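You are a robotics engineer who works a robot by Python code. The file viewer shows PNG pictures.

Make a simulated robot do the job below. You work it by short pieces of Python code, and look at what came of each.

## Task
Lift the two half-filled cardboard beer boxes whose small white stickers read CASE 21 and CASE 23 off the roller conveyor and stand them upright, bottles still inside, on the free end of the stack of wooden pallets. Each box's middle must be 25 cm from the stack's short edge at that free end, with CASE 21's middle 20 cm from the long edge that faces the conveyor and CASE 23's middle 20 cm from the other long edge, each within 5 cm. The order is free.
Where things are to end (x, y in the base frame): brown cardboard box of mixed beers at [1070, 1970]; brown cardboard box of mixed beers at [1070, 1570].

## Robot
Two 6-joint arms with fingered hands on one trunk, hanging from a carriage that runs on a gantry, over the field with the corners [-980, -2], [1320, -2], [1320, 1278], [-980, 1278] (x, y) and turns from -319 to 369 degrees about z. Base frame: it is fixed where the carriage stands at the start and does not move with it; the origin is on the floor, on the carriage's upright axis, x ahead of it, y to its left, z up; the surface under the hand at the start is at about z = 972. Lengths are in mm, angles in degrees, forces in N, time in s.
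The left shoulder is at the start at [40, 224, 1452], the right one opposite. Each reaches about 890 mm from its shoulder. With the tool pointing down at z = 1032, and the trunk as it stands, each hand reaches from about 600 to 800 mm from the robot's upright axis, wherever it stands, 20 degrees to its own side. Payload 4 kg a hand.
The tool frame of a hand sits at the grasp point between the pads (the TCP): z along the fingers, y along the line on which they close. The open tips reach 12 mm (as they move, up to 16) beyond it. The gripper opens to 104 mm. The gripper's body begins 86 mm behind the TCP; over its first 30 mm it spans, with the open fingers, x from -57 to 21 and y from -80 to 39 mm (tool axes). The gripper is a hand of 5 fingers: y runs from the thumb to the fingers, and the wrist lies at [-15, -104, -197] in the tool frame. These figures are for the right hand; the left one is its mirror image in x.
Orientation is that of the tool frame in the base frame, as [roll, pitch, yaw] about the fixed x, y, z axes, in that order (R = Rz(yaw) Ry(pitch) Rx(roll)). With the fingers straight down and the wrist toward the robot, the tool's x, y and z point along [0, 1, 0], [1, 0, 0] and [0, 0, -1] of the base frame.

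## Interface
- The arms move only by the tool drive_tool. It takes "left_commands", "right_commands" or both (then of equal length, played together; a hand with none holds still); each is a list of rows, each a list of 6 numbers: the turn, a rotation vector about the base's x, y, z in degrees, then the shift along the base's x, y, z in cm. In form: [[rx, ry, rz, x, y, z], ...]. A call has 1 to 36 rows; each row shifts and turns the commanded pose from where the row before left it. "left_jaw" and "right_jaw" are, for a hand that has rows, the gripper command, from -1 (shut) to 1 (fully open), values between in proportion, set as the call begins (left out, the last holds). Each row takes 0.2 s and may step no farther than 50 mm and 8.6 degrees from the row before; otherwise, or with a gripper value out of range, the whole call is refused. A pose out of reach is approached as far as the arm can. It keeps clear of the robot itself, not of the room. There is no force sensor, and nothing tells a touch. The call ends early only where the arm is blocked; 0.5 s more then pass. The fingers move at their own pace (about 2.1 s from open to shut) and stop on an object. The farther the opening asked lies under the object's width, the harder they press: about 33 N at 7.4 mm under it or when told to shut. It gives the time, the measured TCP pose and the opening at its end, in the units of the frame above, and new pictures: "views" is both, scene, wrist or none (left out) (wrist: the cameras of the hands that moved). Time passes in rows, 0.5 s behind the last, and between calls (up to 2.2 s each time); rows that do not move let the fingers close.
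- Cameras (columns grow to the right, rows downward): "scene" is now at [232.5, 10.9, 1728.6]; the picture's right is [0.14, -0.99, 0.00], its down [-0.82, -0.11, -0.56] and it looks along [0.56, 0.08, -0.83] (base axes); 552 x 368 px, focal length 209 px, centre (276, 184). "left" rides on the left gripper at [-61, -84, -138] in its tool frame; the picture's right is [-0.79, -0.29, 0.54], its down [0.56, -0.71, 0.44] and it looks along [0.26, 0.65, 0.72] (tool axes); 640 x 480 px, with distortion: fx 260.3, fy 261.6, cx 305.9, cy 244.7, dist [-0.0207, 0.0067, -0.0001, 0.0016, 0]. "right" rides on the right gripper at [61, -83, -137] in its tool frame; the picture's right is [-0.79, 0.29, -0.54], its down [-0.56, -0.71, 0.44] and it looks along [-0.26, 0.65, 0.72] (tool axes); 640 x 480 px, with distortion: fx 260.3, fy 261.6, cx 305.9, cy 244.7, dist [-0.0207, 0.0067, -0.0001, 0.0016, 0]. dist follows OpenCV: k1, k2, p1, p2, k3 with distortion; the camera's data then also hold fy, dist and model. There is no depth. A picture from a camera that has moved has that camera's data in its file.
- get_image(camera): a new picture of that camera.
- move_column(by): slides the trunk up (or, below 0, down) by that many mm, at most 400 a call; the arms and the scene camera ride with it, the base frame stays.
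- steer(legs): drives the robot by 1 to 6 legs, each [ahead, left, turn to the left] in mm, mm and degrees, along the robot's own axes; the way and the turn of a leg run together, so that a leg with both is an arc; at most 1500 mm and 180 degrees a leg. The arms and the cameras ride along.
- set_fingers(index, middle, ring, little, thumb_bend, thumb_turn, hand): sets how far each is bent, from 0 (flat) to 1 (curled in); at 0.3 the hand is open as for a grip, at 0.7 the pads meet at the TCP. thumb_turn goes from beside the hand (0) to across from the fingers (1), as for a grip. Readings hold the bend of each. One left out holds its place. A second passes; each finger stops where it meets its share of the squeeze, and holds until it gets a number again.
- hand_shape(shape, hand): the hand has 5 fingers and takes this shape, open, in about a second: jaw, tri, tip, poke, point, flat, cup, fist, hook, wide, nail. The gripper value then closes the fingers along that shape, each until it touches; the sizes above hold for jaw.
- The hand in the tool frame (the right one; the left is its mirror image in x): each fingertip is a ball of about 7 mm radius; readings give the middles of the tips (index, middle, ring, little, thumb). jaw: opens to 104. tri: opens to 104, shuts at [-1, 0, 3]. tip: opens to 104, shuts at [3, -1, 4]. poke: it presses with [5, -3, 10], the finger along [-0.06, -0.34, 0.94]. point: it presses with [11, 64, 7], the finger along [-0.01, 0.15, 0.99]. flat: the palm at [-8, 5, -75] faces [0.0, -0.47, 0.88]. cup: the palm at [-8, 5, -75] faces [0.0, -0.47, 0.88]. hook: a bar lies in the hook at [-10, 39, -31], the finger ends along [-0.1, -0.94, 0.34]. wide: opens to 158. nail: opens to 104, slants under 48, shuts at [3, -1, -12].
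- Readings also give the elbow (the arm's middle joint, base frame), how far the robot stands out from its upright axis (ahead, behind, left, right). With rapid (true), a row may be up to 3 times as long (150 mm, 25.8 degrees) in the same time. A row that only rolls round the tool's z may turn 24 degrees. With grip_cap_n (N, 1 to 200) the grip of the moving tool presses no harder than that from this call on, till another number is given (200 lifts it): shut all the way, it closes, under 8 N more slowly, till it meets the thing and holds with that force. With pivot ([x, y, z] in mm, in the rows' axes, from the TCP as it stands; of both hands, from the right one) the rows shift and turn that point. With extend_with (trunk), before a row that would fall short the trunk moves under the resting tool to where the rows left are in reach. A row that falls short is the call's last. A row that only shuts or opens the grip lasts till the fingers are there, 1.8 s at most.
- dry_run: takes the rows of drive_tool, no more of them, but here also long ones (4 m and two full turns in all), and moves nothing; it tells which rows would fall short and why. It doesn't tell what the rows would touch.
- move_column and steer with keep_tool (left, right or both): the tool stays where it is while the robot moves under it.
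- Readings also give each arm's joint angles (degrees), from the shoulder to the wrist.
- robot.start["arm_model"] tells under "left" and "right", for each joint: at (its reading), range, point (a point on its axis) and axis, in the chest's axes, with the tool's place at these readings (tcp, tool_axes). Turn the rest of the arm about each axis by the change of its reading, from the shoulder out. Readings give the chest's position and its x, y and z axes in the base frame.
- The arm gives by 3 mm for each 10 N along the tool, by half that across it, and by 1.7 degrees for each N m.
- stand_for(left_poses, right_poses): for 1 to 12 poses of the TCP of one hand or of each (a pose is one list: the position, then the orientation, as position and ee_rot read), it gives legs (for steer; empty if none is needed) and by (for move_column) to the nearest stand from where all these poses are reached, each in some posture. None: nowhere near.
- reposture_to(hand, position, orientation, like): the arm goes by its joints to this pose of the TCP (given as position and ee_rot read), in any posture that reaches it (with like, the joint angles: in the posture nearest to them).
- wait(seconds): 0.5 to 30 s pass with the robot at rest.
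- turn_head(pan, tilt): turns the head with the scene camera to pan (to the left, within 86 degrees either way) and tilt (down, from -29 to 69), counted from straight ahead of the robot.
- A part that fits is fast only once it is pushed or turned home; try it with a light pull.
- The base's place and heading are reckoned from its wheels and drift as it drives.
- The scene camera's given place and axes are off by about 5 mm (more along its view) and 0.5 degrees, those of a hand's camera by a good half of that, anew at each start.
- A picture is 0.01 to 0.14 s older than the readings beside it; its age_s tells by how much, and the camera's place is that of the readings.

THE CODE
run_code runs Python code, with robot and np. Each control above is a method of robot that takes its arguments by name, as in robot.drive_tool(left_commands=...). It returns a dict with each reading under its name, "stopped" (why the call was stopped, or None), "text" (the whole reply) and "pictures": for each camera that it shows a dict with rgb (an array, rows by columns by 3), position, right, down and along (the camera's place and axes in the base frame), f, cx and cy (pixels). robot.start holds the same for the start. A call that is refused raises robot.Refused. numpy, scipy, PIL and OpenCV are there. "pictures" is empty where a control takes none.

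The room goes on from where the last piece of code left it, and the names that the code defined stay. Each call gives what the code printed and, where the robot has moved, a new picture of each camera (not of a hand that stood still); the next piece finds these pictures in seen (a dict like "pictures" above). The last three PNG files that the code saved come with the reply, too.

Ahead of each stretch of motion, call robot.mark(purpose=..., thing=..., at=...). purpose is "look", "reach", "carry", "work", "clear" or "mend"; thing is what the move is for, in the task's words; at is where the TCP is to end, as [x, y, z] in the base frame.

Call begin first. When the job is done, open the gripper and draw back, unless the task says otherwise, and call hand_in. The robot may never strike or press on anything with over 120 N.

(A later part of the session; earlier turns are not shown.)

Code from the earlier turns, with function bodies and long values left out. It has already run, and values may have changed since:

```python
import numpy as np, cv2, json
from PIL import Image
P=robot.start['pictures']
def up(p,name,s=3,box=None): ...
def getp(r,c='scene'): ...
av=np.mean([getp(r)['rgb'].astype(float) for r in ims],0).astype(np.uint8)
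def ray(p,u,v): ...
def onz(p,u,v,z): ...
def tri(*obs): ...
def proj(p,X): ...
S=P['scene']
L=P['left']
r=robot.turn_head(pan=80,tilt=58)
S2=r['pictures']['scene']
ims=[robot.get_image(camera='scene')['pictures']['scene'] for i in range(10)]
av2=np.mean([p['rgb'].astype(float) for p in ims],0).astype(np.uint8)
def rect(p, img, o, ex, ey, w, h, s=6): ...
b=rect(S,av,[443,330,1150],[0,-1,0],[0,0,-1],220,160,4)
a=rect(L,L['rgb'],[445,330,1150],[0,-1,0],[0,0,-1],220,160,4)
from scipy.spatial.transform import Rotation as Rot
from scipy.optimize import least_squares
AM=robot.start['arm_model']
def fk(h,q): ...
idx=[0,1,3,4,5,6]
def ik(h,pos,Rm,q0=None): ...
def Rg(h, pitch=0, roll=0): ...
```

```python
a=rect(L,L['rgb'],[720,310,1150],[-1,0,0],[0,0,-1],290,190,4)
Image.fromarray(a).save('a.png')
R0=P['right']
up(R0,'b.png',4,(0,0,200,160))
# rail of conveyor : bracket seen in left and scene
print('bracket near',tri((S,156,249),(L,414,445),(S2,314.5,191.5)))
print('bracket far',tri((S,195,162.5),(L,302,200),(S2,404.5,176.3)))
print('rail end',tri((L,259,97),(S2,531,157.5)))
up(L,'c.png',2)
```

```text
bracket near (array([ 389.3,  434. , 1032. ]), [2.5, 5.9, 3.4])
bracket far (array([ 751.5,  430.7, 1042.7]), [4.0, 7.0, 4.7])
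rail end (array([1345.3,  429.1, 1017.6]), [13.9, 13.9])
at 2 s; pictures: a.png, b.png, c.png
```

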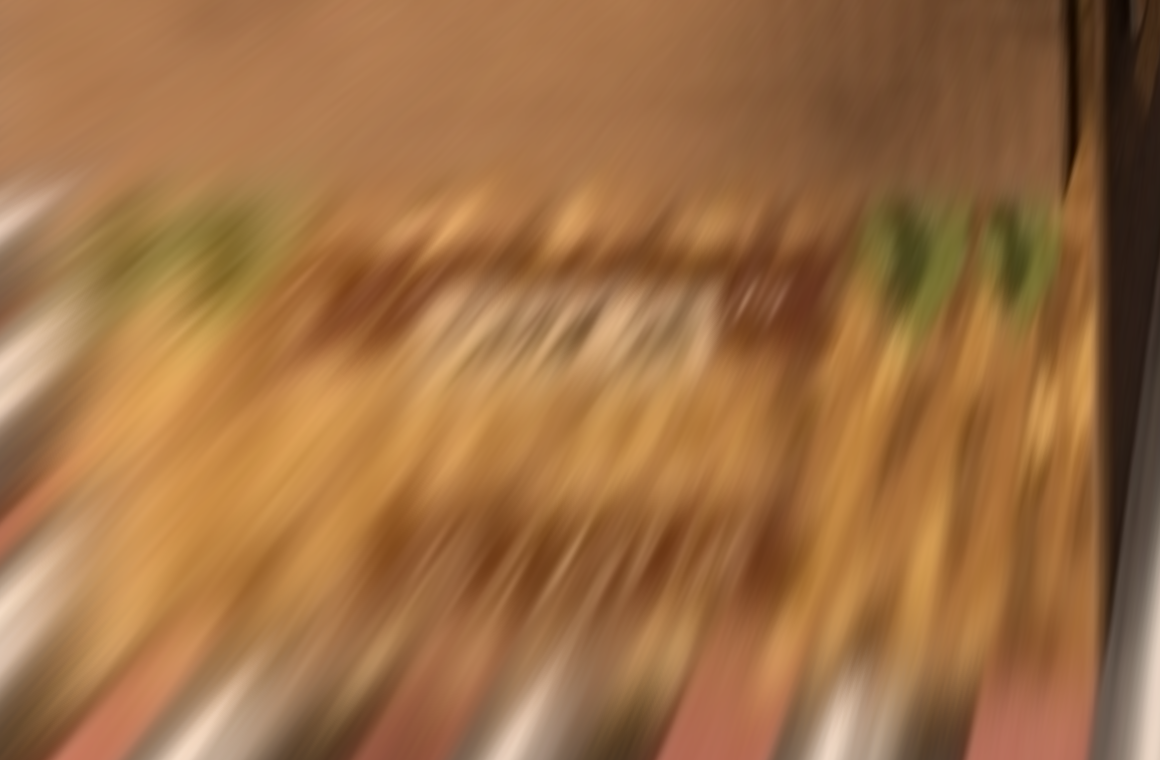

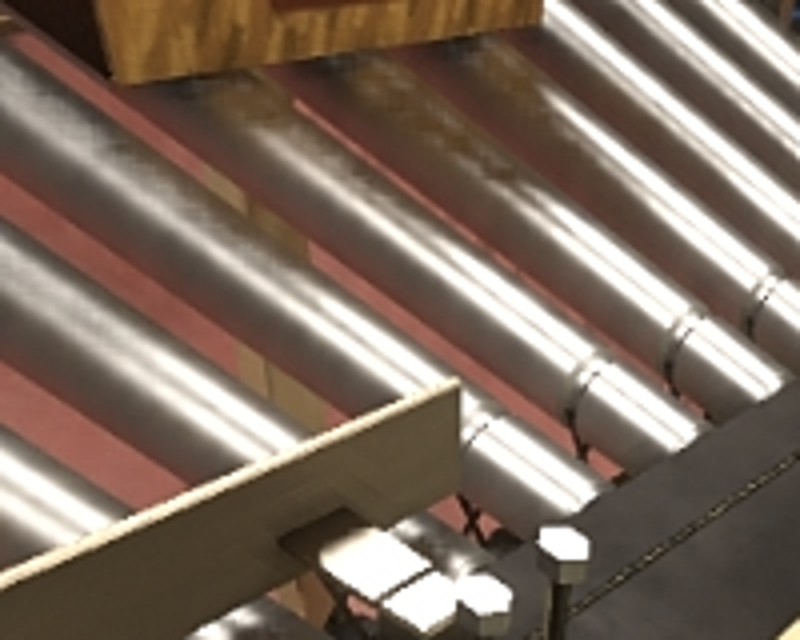

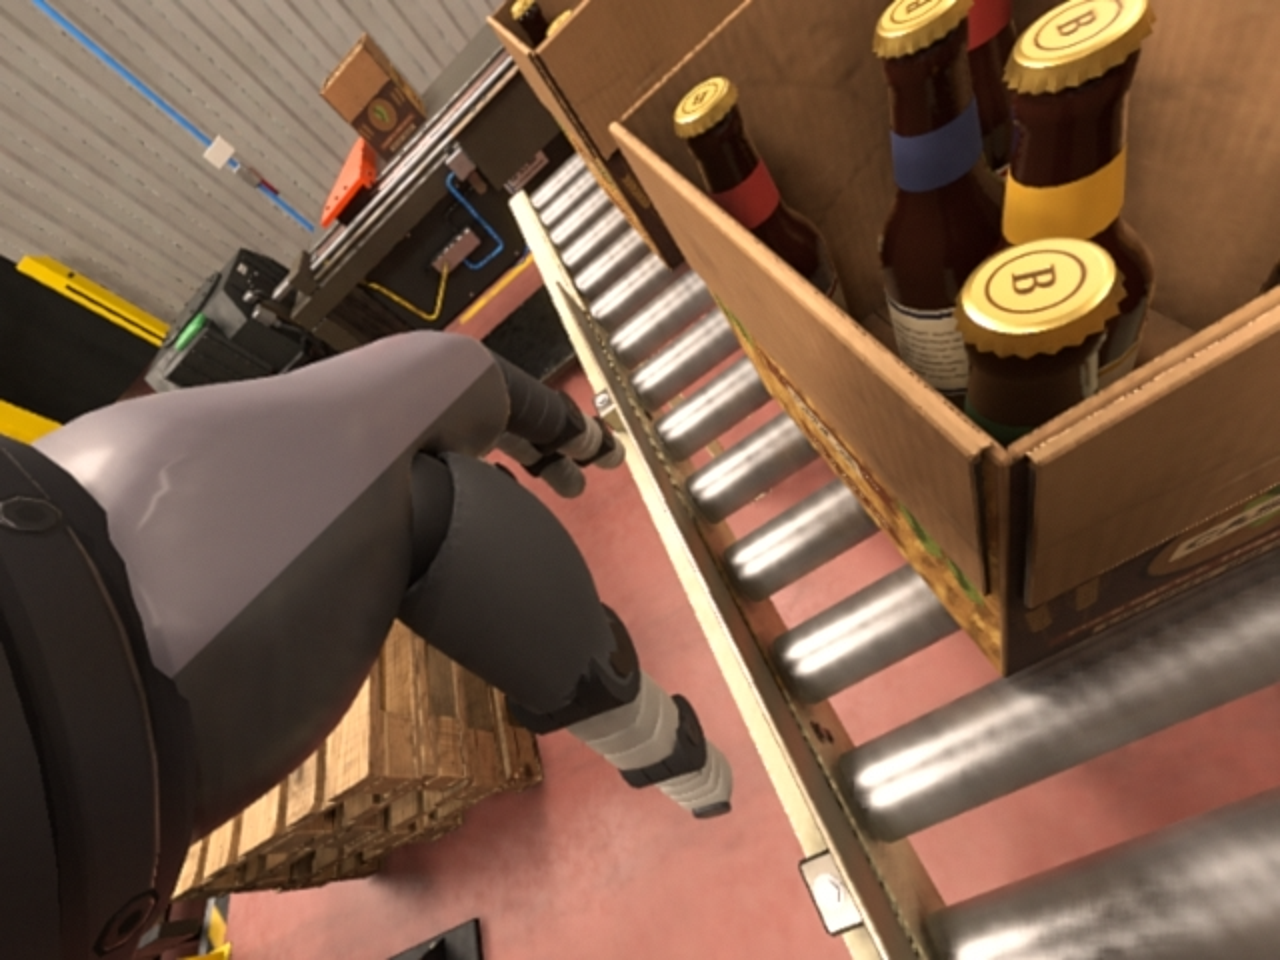

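```python
def brief(r):
    for k in ('stopped','time_s','left_position','left_ee_rot','left_grip_width','right_position','right_ee_rot','right_grip_width','left_joint angles','right_joint angles','left_elbow','right_elbow','robot x, y, heading','chest position','trunk travel left (down, up)'):
        print(k,r.get(k))
robot.mark(purpose='reach',thing='near half-filled beer box',at=[565,312,1180])
r=robot.turn_head(pan=0,tilt=58)
r=robot.move_column(by=150)
r=robot.steer(legs=[[-20,216,0]])
brief(r)
def grab(c,n=4):
    ps=[robot.get_image(camera=c)['pictures'][c] for i in range(n)]
    p=dict(ps[-1]);p['rgb']=np.mean([q['rgb'].astype(float) for q in ps],0).round().astype(np.uint8);return p
S3,L3,R3=grab('scene'),grab('left'),grab('right')
row=lambda ps,o,ex,w,h,s=4:np.hstack([rect(p,p['rgb'],o,ex,[0,0,-1],w,h,s) for p in ps])
a=np.vstack([row([S3,L3,R3],[928,290,1110],[0,-1,0],140,70),row([S3,L3,R3],[443,290,1110],[0,-1,0],140,70),
 np.hstack([row([L3],[640,312,1110],[-1,0,0],140,70),row([R3],[500,124,1110],[1,0,0],140,70),row([R3],[985,126,1110],[1,0,0],140,70)])])
Image.fromarray(a).save('a.png')
up(S3,'s.png',3)
```

```text
stopped None
time_s 8.1
left_position [462.9, 623.5, 1339.1]
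left_ee_rot [180.0, 0.0, 90.2]
left_grip_width 103.7
right_position [573.0, -210.0, 1397.5]
right_ee_rot [-180.0, 0.0, 90.2]
right_grip_width 103.7
left_joint angles [8.7, 48.0, 0.0, 124.9, 41.0, -87.0, 25.2]
right_joint angles [38.7, 28.5, 0.0, 99.1, 28.9, -99.8, 4.4]
left_elbow [84.0, 695.5, 1378.3]
right_elbow [236.9, -171.7, 1383.4]
robot x, y, heading [-22.3, 214.1, 0.3]
chest position [-19.3, 214.4, 1600.3]
trunk travel left (down, up) [-774.0, 26.0]
at 8 s; pictures: scene, right, left, a.png, s.png
```

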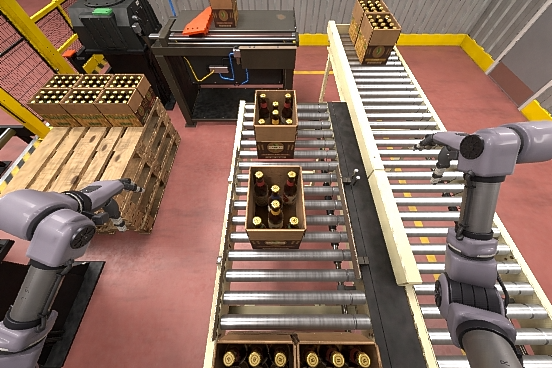

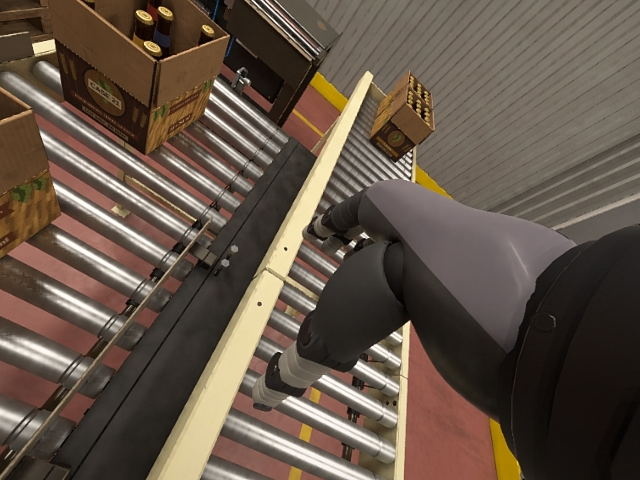

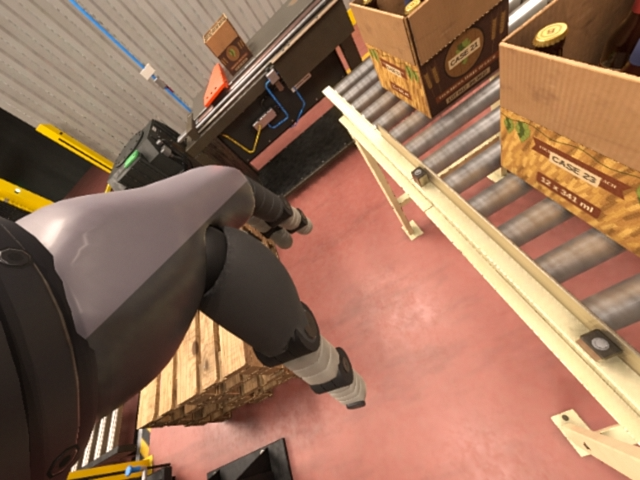

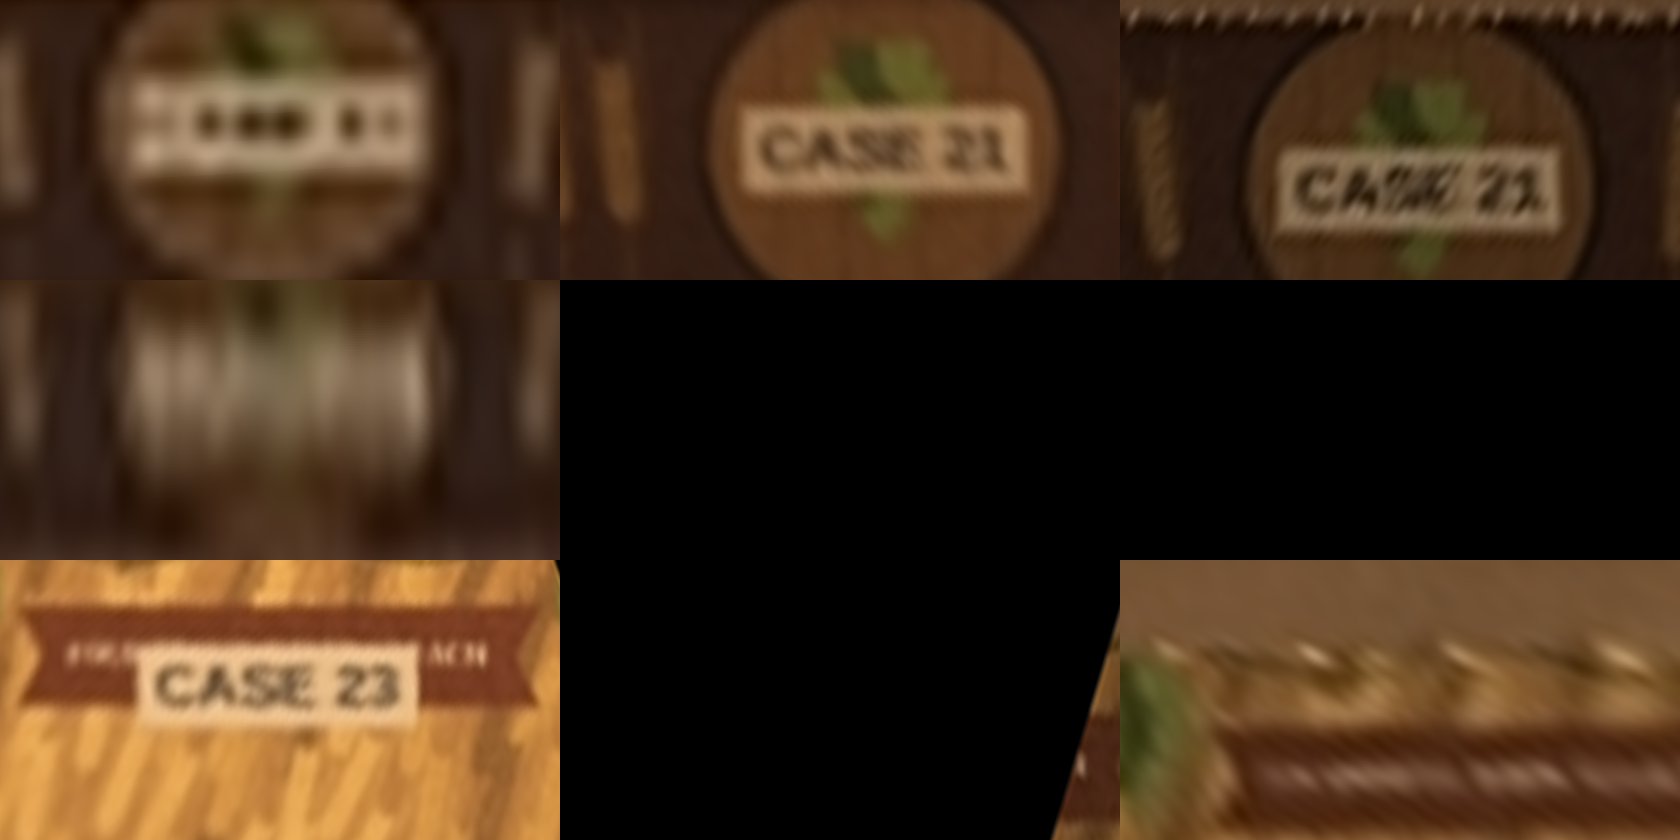

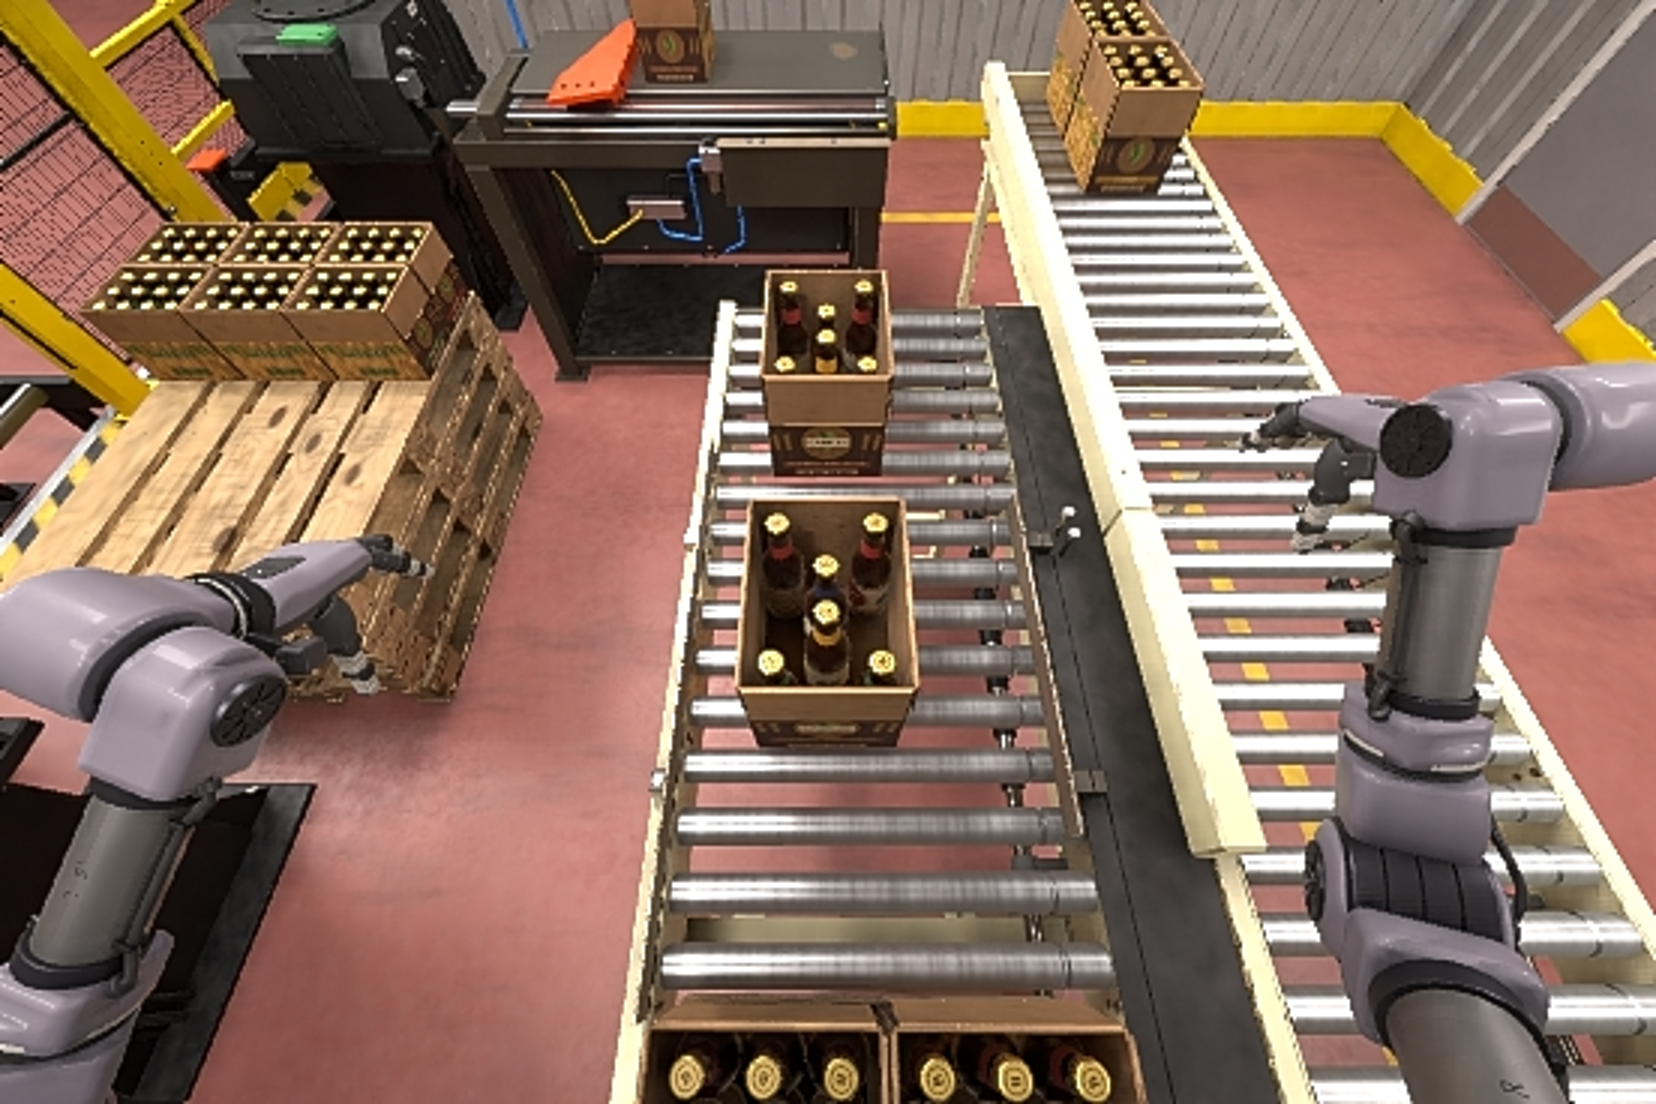

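```python
print('A far-left',tri((S3,749/3-.33,498/3-.33),(L3,501,43),(L,306,62)))
print('A near-left',tri((S3,738/3-.33,688/3-.33),(L,503,228)))
print('A far-right',tri((S3,904/3-.33,498/3-.33),(R3,32,107)))
print('B near-left',tri((S3,762/3-.33,377/3-.33),(L3,408,17)))
print('B near-right',tri((S3,893/3-.33,377/3-.33),(R3,157,62)))
print('B far-right',tri((S3,887/3-.33,271/3-.33),(R3,228,34)))
for n,(u,v) in dict(nl=(737,690),fl=(748,497),fr=(905,497),nr=(919,690)).items(): print('A',n,onz(S3,u/3-.33,v/3-.33,1224).round())
for n,(u,v) in dict(nl=(761,377),fl=(765,270),fr=(887,270),nr=(894,377)).items(): print('B',n,onz(S3,u/3-.33,v/3-.33,1224).round())
def Rof(r,h): return Rot.from_euler('xyz',r[h+'_ee_rot'],degrees=True).as_matrix()
def rows_from(ps,Rs):
    out=[]
    for i in range(1,len(ps)):
        rv=Rot.from_matrix(Rs[i]@Rs[i-1].T).as_rotvec(degrees=True)
        out.append([float(x) for x in np.r_[rv,(np.array(ps[i])-ps[i-1])/10]])
    return out
def ease(n):
    t=np.linspace(0,1,n+1); return 0.5*t+0.5*(1-np.cos(np.pi*t))/2
def line(p0,R0,p1,R1,n,via=None):
    p0=np.array(p0,float);p1=np.array(p1,float)
    rv=Rot.from_matrix(R1@R0.T).as_rotvec()
    s=ease(n)
    ps=[p0+(p1-p0)*t if via is None else (1-t)**2*p0+2*t*(1-t)*np.array(via)+t*t*p1 for t in s]
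    return ps,[Rot.from_rotvec(rv*t).as_matrix()@R0 for t in s]
PITCH=20
cur=r
tl=[558,310,1275];tr=[558,124,1275]
pl=line(cur['left_position'],Rof(cur,'left'),tl,Rg('left',PITCH),16)
pr=line(cur['right_position'],Rof(cur,'right'),tr,Rg('right',PITCH),16)
ch=np.array(cur['chest position'])
for h,pp in (('left',pl),('right',pr)):
    q=cur[h+'_joint angles']
    for p,R in zip(*pp):
        q,e=ik(h,p-ch,R,q);print(h,p,q[idx],round(e,1),fk(h,q)[2][3]+ch)
d=robot.dry_run(left_commands=rows_from(*pl),right_commands=rows_from(*pr));print(d['text'])
```

```text
A far-left (array([ 695. ,  315.1, 1223.7]), [7.2, 3.1, 4.5])
A near-left (array([ 441.4,  313.6, 1229.6]), [1.7, 1.7])
A far-right (array([ 706.1,  118.4, 1213. ]), [3.0, 3.0])
B near-left (array([ 913.9,  313.3, 1227.2]), [6.0, 6.0])
B near-right (array([ 937.3,  121.6, 1206.6]), [5.2, 5.2])
B far-right (array([1193.1,  120.4, 1211.1]), [5.9, 5.9])
A nl [ 443.  316. 1224.]
A fl [ 703.  322. 1224.]
A fr [ 703.  119. 1224.]
A nr [ 444.  119. 1224.]
B nl [ 925.  319. 1224.]
B fl [1186.  328. 1224.]
B fr [1187.  120. 1224.]
B nr [ 926.  121. 1224.]
left [ 462.9  623.5 1339.1] [  8.6  48.8 125.   41.4 -86.7  25.8] 0.0 [  84.3  696.3 1380.6]
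left [ 466.3  612.2 1336.8] [  9.8  45.4 125.   40.3 -88.   21.3] 0.0 [  91.6  682.3 1367.2]
left [ 470.7  597.9 1333.9] [ 11.2  41.3 125.   39.1 -89.5  15.9] 0.0 [ 100.5  664.4 1352.4]
left [ 475.8  580.9 1330.4] [ 12.7  36.6 124.9  37.8 -91.1   9.4] 0.0 [ 110.7  642.7 1337.5]
left [ 481.8  561.4 1326.4] [ 14.2  31.6 124.4  36.6 -92.7   2.2] 0.0 [ 121.9  617.8 1323.6]
left [ 488.3  539.7 1322. ] [ 15.8  26.4 123.7  35.4 -94.3  -5.7] 0.0 [ 133.6  590.3 1311.8]
left [ 495.4  516.3 1317.2] [ 17.3  21.1 122.6  34.3 -95.9 -14.1] 0.0 [ 145.2  561.2 1302.8]
left [ 502.8  491.8 1312.2] [ 18.9  15.9 121.1  33.3 -97.5 -22.7] 0.0 [ 156.4  531.6 1296.9]
left [ 510.4  466.8 1307. ] [ 20.4  10.9 119.2  32.3 -99.  -31.2] 0.0 [ 166.9  502.7 1294.2]
left [ 518.1  441.7 1301.9] [  22.     6.3  116.8   31.4 -100.5  -39.6] 0.0 [ 176.6  475.3 1294.4]
left [ 525.5  417.2 1296.9] [  23.5    2.2  114.1   30.5 -101.8  -47.5] 0.0 [ 185.4  450.3 1296.9]
left [ 532.6  393.8 1292.1] [  25.    -1.5  111.2   29.6 -102.9  -54.9] 0.0 [ 193.4  428.3 1301.3]
left [ 539.1  372.1 1287.7] [  26.5   -4.7  108.1   28.7 -103.8  -61.6] 0.0 [ 200.6  409.3 1306.7]
left [ 545.1  352.6 1283.7] [  27.9   -7.3  105.    27.8 -104.5  -67.6] 0.0 [ 206.9  393.5 1312.7]
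left [ 550.2  335.6 1280.2] [  29.1   -9.5  102.    27.  -105.   -72.6] 0.0 [ 212.4  380.8 1318.6]
left [ 554.6  321.3 1277.3] [  30.3  -11.1   99.4   26.3 -105.3  -76.8] 0.0 [ 217.1  370.8 1324. ]
left [ 558.  310. 1275.] [  31.2  -12.4   97.2   25.8 -105.4  -80. ] 0.0 [ 220.8  363.4 1328.6]
right [ 573.  -210.  1397.5] [  38.9   28.4   99.2   29.  -100.     4.3] 0.0 [ 234.5 -172.2 1383.8]
right [ 572.5 -198.  1393.1] [ 38.   27.5 100.6  29.5 -99.7   2.1] 0.0 [ 232.4 -167.3 1378.2]
right [ 571.8 -182.8 1387.5] [ 36.9  26.2 102.1  30.1 -99.3  -0.7] 0.0 [ 230.3 -160.4 1371.5]
right [ 571.  -164.6 1380.9] [ 35.7  24.5 103.7  30.7 -99.   -4.4] 0.0 [ 228.1 -151.2 1363.7]
right [ 570.  -143.8 1373.2] [ 34.6  22.3 105.2  31.2 -98.7  -8.8] 0.0 [ 226.2 -139.4 1355.4]
right [ 569.  -120.7 1364.7] [ 33.5  19.7 106.4  31.6 -98.6 -14.1] 0.0 [ 224.7 -124.8 1346.9]
right [ 567.9  -95.8 1355.6] [ 32.6  16.7 107.3  31.8 -98.7 -20.1] 0.0 [ 223.6 -107.5 1338.8]
right [ 566.7  -69.7 1346.1] [ 31.8  13.3 107.8  31.9 -99.1 -26.7] 0.0 [ 222.9  -87.8 1331.6]
right [ 565.5  -43.  1336.2] [ 31.2   9.7 107.8  31.7 -99.7 -33.7] 0.0 [ 222.3  -66.4 1325.8]
right [ 564.3  -16.3 1326.4] [  30.8    5.9  107.4   31.3 -100.5  -40.9] 0.0 [ 221.9  -44.2 1321.8]
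right [ 563.1    9.8 1316.9] [  30.6    2.2  106.5   30.6 -101.4  -48.1] 0.0 [ 221.6  -22.  1319.6]
right [ 562.    34.7 1307.8] [  30.5   -1.3  105.2   29.8 -102.4  -55.1] 0.0 [ 221.2   -0.9 1319.1]
right [ 561.    57.8 1299.3] [  30.5   -4.5  103.6   28.8 -103.2  -61.6] 0.0 [ 220.9   18.5 1320.1]
right [ 560.    78.6 1291.6] [  30.6   -7.4  101.8   27.7 -104.   -67.5] 0.0 [ 220.6   35.5 1322. ]
right [ 559.2   96.8 1285. ] [  30.8   -9.8  100.    26.7 -104.6  -72.6] 0.0 [ 220.4   49.9 1324.6]
right [ 558.5  112.  1279.4] [  31.   -11.8   98.4   25.7 -105.   -76.9] 0.0 [ 220.3   61.5 1327.2]
right [ 558.  124. 1275.] [  31.2  -13.3   96.9   24.9 -105.3  -80.2] 0.0 [ 220.3   70.5 1329.7]
every row is in reach
left fingertips at the last pose, as now bent (base frame): [[548.0, 252.0, 1268.0], [568.0, 251.0, 1274.0], [586.0, 251.0, 1285.0], [603.0, 255.0, 1310.0], [558.0, 369.0, 1273.0]]
right fingertips at the last pose, as now bent (base frame): [[549.0, 182.0, 1268.0], [569.0, 183.0, 1274.0], [588.0, 183.0, 1285.0], [604.0, 179.0, 1310.0], [559.0, 65.0, 1273.0]]
at 8 s; pictures: scene
```

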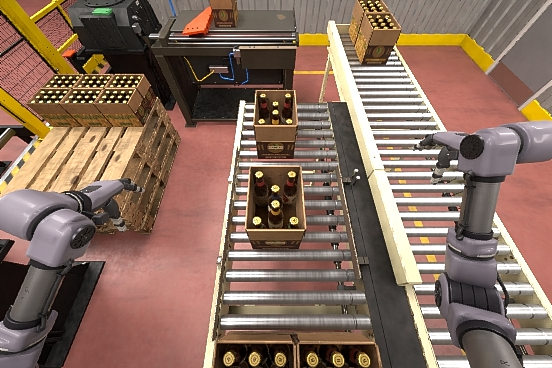

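```python
robot.mark(purpose='reach',thing='beer box CASE 23',at=[565,311,1180])
tl=[560,311,1268];tr=[560,124,1268]
pl=line(cur['left_position'],Rof(cur,'left'),tl,Rg('left',PITCH),14)
pr=line(cur['right_position'],Rof(cur,'right'),tr,Rg('right',PITCH),14)
print(np.linalg.norm(np.array(rows_from(*pl))[:,:3],axis=1).max())
if np.linalg.norm(np.array(rows_from(*pl))[:,:3],axis=1).max()>8.5:
    pl=line(cur['left_position'],Rof(cur,'left'),tl,Rg('left',PITCH),15)
    pr=line(cur['right_position'],Rof(cur,'right'),tr,Rg('right',PITCH),15)
r=robot.drive_tool(left_commands=rows_from(*pl),right_commands=rows_from(*pr),left_jaw=0.0,right_jaw=0.0)
brief(r);print(r['left_fingertips'],r['right_fingertips'])
cur=r
S4,L4,R4=grab('scene'),grab('left'),grab('right')
up(L4,'a.png',2);up(R4,'b.png',2);up(S4,'s.png',6,(176,100,376,280))
```

```text
8.396571667838208
stopped None
time_s 11.7
left_position [560.5, 310.5, 1269.1]
left_ee_rot [179.7, -20.1, 0.0]
left_grip_width 51.2
right_position [560.6, 126.2, 1265.2]
right_ee_rot [179.9, 19.9, -179.9]
right_grip_width 51.1
left_joint angles [31.0, -12.2, 0.0, 95.8, 26.0, -103.9, -80.9]
right_joint angles [30.9, -12.9, 0.0, 95.6, 25.2, -103.8, -80.9]
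left_elbow [214.9, 364.4, 1326.8]
right_elbow [221.3, 69.9, 1331.2]
robot x, y, heading [-19.6, 212.5, 0.3]
chest position [-19.4, 214.9, 1600.3]
trunk travel left (down, up) [-774.0, 26.0]
[[-7.9, 32.8, 4.9], [9.6, 32.4, 4.3], [29.5, 32.6, -0.4], [50.1, 32.8, -11.8], [0.5, -33.4, 3.2]] [[8.0, 33.3, 4.0], [-10.7, 32.6, 3.6], [-29.0, 33.0, -0.3], [-49.9, 33.0, -12.1], [-0.3, -33.2, 3.2]]
at 12 s; pictures: scene, right, left, a.png, b.png, s.png
```

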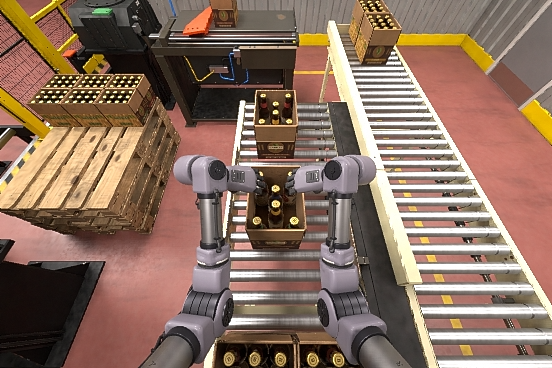

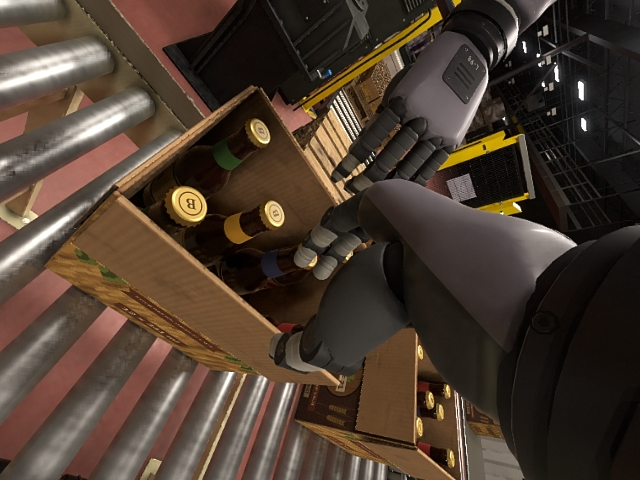

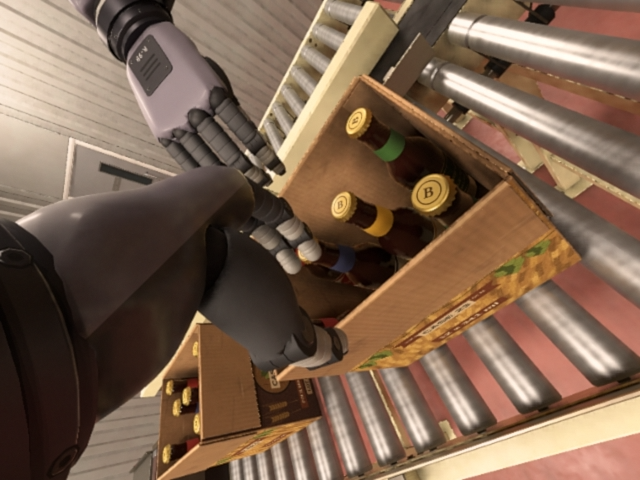

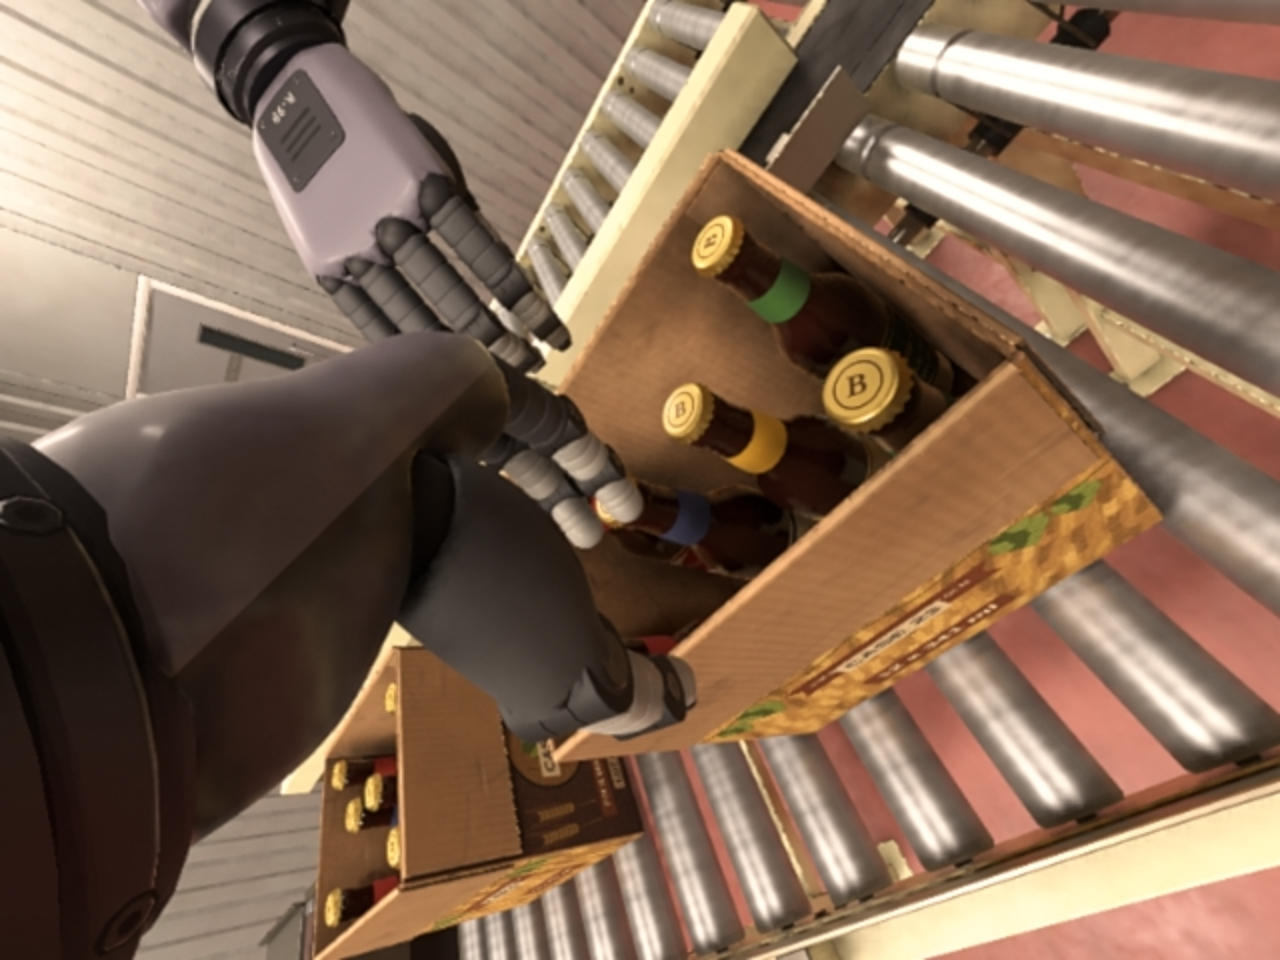

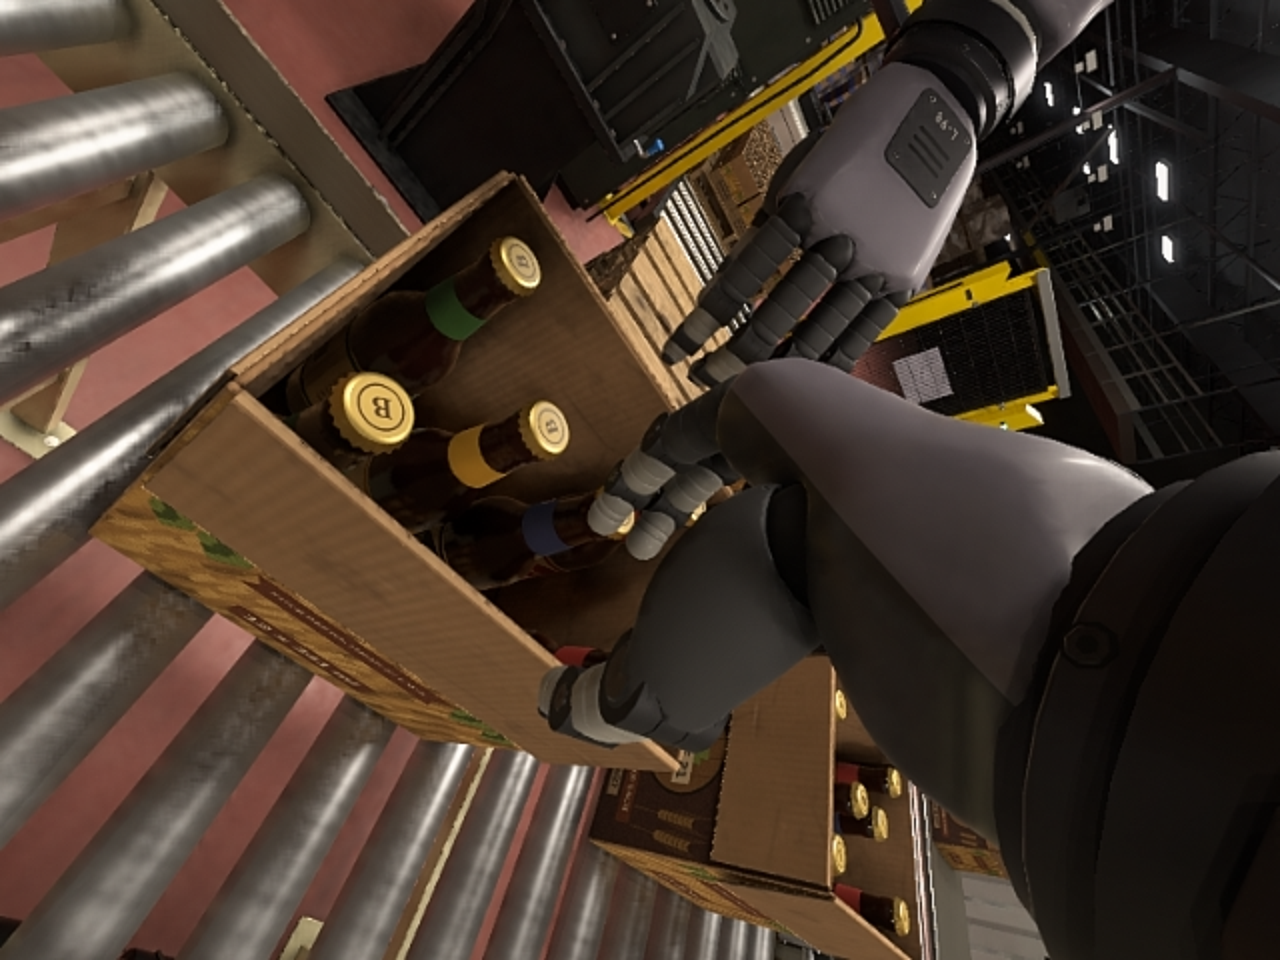

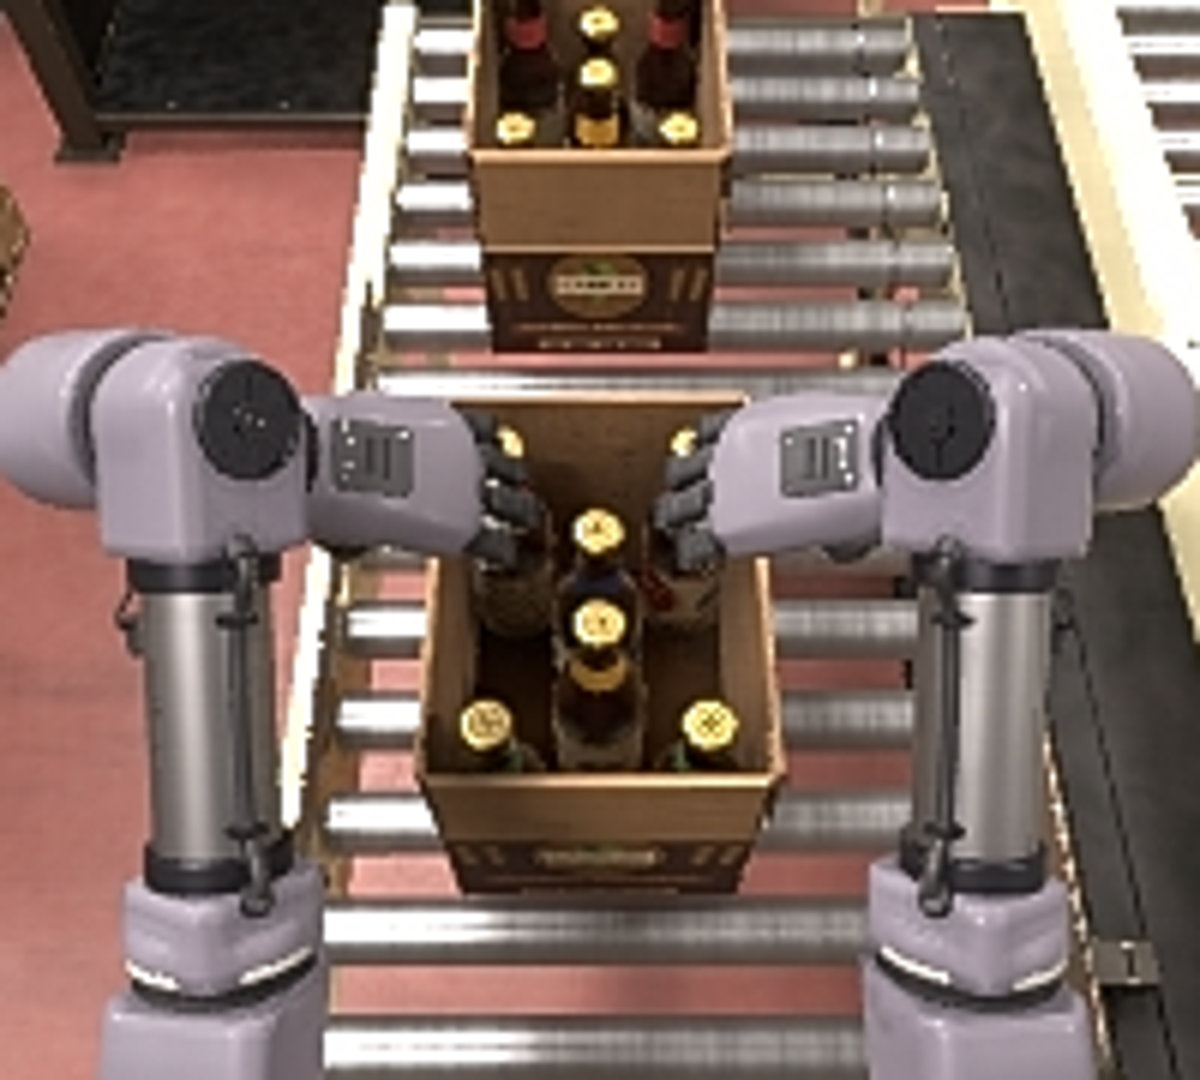

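```python
h2=lambda p,u,v:(p,u/2-.25,v/2-.25)
print('near-left',tri(h2(L4,1024,346),h2(R4,516,175)))
print('near-right',tri(h2(L4,720,153),h2(R4,232,377)))
print('cap nl',tri(h2(L4,860,386),h2(R4,519,264)))
print('cap nr',tri(h2(L4,714,243),h2(R4,378,409)))
print('cap mid',tri(h2(L4,683,410),h2(R4,548,428)))
for z in (1220,1224):
  print(z,'left flap top outer edge',onz(*h2(L4,1014,364),z),onz(*h2(L4,560,762),z))
  print(z,'right flap top outer edge',onz(*h2(R4,238,400),z),onz(*h2(R4,680,771),z))
  print(z,'left inner',onz(*h2(L4,1005,360),z),onz(*h2(R4,600,300),z),'right inner',onz(*h2(R4,248,390),z),onz(*h2(L4,620,305),z))
print('B near-left',tri(h2(L4,402,880),(L3,408,17)),'B near-right',tri(h2(R4,833,893),(R3,157,62),h2(L4,396,648)))
print('B caps',tri(h2(L4,392,698),h2(R4,838,853)),tri(h2(L4,394,847),h2(R4,840,704)),tri(h2(L4,338,775),h2(R4,902,916)),tri(h2(L4,332,908),h2(R4,894,783)))
```

```text
near-left (array([ 443.6,  310.2, 1218.5]), [5.1, 5.1])
near-right (array([ 443.4,  123.6, 1219. ]), [2.1, 2.1])
cap nl (array([ 477. ,  276.3, 1210.5]), [3.1, 3.1])
cap nr (array([ 476.3,  154.2, 1211.7]), [2.8, 2.8])
cap mid (array([ 537.7,  214. , 1211.3]), [2.0, 2.0])
1220 left flap top outer edge [ 443.2  312.9 1220. ] [ 683.5  317.  1220. ]
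1220 right flap top outer edge [ 450.7  119.1 1220. ] [ 692.7  119.5 1220. ]
1220 left inner [ 443.7  310.4 1220. ] [ 523.1  307.2 1220. ] right inner [ 450.3  123.2 1220. ] [ 530.5  125.8 1220. ]
1224 left flap top outer edge [ 443.6  315.  1224. ] [ 677.7  319.  1224. ]
1224 right flap top outer edge [ 450.9  117.  1224. ] [ 686.5  117.5 1224. ]
1224 left inner [ 444.   312.5 1224. ] [ 521.4  300.3 1224. ] right inner [ 450.5  121.  1224. ] [ 528.6  132.7 1224. ]
B near-left (array([ 920.8,  306.2, 1216.3]), [2.0, 2.0]) B near-right (array([ 921. ,  119. , 1214.5]), [5.5, 4.9, 1.1])
B caps (array([ 946.3,  155.6, 1211.2]), [0.6, 0.6]) (array([ 948.5,  278.4, 1211.1]), [0.7, 0.7]) (array([1130.5,  155.3, 1210.3]), [0.6, 0.6]) (array([1135. ,  277.5, 1209. ]), [0.6, 0.6])
at 12 s; pictures: none, as the robot has not moved
```

```python
def shift_rows(d,n):
    s=np.diff(ease(n)); return [[0,0,0]+[float(x) for x in np.array(d,float)*k/10] for k in s]
r=robot.drive_tool(left_commands=shift_rows([3,-1,-93],5),right_commands=shift_rows([3,-2,-93],5))
brief(r)
ok=r['stopped'] is None and abs(r['left_position'][2]-1175)<6 and abs(r['right_position'][2]-1175)<6
if ok:
    r=robot.drive_tool(left_commands=[[0]*6],right_commands=[[0]*6],left_jaw=-1,right_jaw=-1)
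    brief(r);print(r['left_fingertips'],r['right_fingertips'],r['left_bend'],r['right_bend'])
cur=r
```

```text
stopped None
time_s 13.2
left_position [562.4, 311.6, 1172.4]
left_ee_rot [179.8, -20.1, 0.0]
left_grip_width 51.2
right_position [562.6, 121.8, 1172.3]
right_ee_rot [179.9, 19.9, -179.9]
right_grip_width 51.1
left_joint angles [26.1, -10.6, 0.0, 85.5, 26.6, -90.8, -88.4]
right_joint angles [26.3, -10.6, 0.0, 85.3, 26.5, -90.9, -88.2]
left_elbow [193.4, 373.7, 1311.8]
right_elbow [194.9, 56.9, 1312.1]
robot x, y, heading [-19.6, 212.5, 0.3]
chest position [-19.4, 214.9, 1600.4]
trunk travel left (down, up) [-774.0, 26.0]
stopped None
time_s 16.5
left_position [562.3, 311.6, 1172.6]
left_ee_rot [-179.9, -20.0, -0.4]
left_grip_width 0.0
right_position [563.4, 123.2, 1172.2]
right_ee_rot [-179.8, 19.9, -179.7]
right_grip_width 0.0
left_joint angles [26.4, -10.7, 0.0, 85.3, 26.5, -91.1, -88.6]
right_joint angles [26.3, -10.9, 0.0, 85.3, 26.1, -91.0, -88.4]
left_elbow [196.7, 376.8, 1310.6]
right_elbow [200.6, 58.9, 1314.4]
robot x, y, heading [-19.6, 212.5, 0.3]
chest position [-20.1, 216.4, 1601.4]
trunk travel left (down, up) [-774.0, 26.0]
[[-5.9, 3.3, 3.8], [10.7, 4.4, 3.3], [25.6, 2.7, 1.2], [44.1, 2.7, -12.4], [1.5, -12.2, 3.2]] [[6.4, 4.4, 3.7], [-9.5, 3.7, 3.4], [-26.3, 3.2, 1.0], [-43.6, 4.1, -12.0], [-0.8, -11.4, 2.4]] [0.71, 0.71, 0.71, 0.71, 0.67, 1.0] [0.71, 0.71, 0.71, 0.71, 0.66, 1.0]
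at 17 s; pictures: scene, right, left
```

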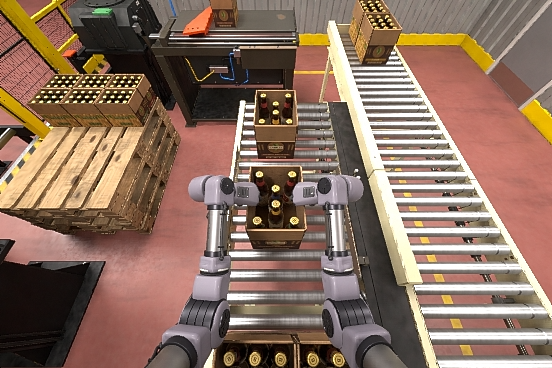

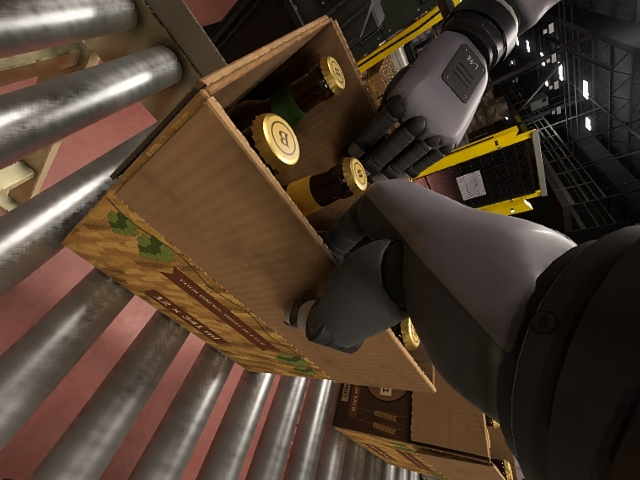

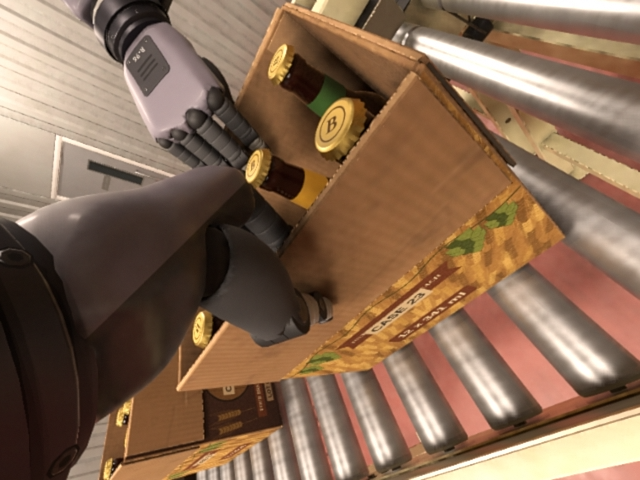

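```python
L5,R5=grab('left',2),grab('right',2)
robot.mark(purpose='carry',thing='beer box CASE 23',at=[976,1964,790])
r=robot.drive_tool(left_commands=shift_rows([0,0,35],4),right_commands=shift_rows([0,0,35],4))
brief(r);print(r['left_fingertips'],r['right_fingertips'])
cur=r
L6,R6=grab('left',2),grab('right',2)
def blend(a,b): return ((a['rgb'].astype(float)+b['rgb'])/2).astype(np.uint8)
Image.fromarray(np.hstack([blend(L5,L6),blend(R5,R6)])).save('a.png')
```

```text
stopped None
time_s 18.6
left_position [563.6, 310.7, 1208.4]
left_ee_rot [179.9, -19.7, -0.2]
left_grip_width 0.0
right_position [563.3, 124.3, 1209.0]
right_ee_rot [-179.9, 19.6, -179.9]
right_grip_width 0.0
left_joint angles [28.5, -11.0, 0.0, 88.8, 26.4, -96.0, -85.6]
right_joint angles [28.3, -11.5, 0.0, 89.0, 25.8, -96.0, -85.3]
left_elbow [210.4, 373.1, 1320.6]
right_elbow [208.2, 61.4, 1322.2]
robot x, y, heading [-19.5, 212.5, 0.3]
chest position [-20.8, 216.3, 1601.6]
trunk travel left (down, up) [-774.0, 26.0]
[[-5.9, 3.3, 3.8], [10.7, 4.4, 3.3], [26.3, 4.3, 0.9], [44.1, 2.7, -12.4], [0.9, -12.3, 2.9]] [[6.4, 4.4, 3.7], [-9.5, 3.7, 3.4], [-26.3, 3.2, 1.0], [-43.6, 4.1, -12.0], [-0.3, -10.9, 1.5]]
at 19 s; pictures: scene, right, left, a.png
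```

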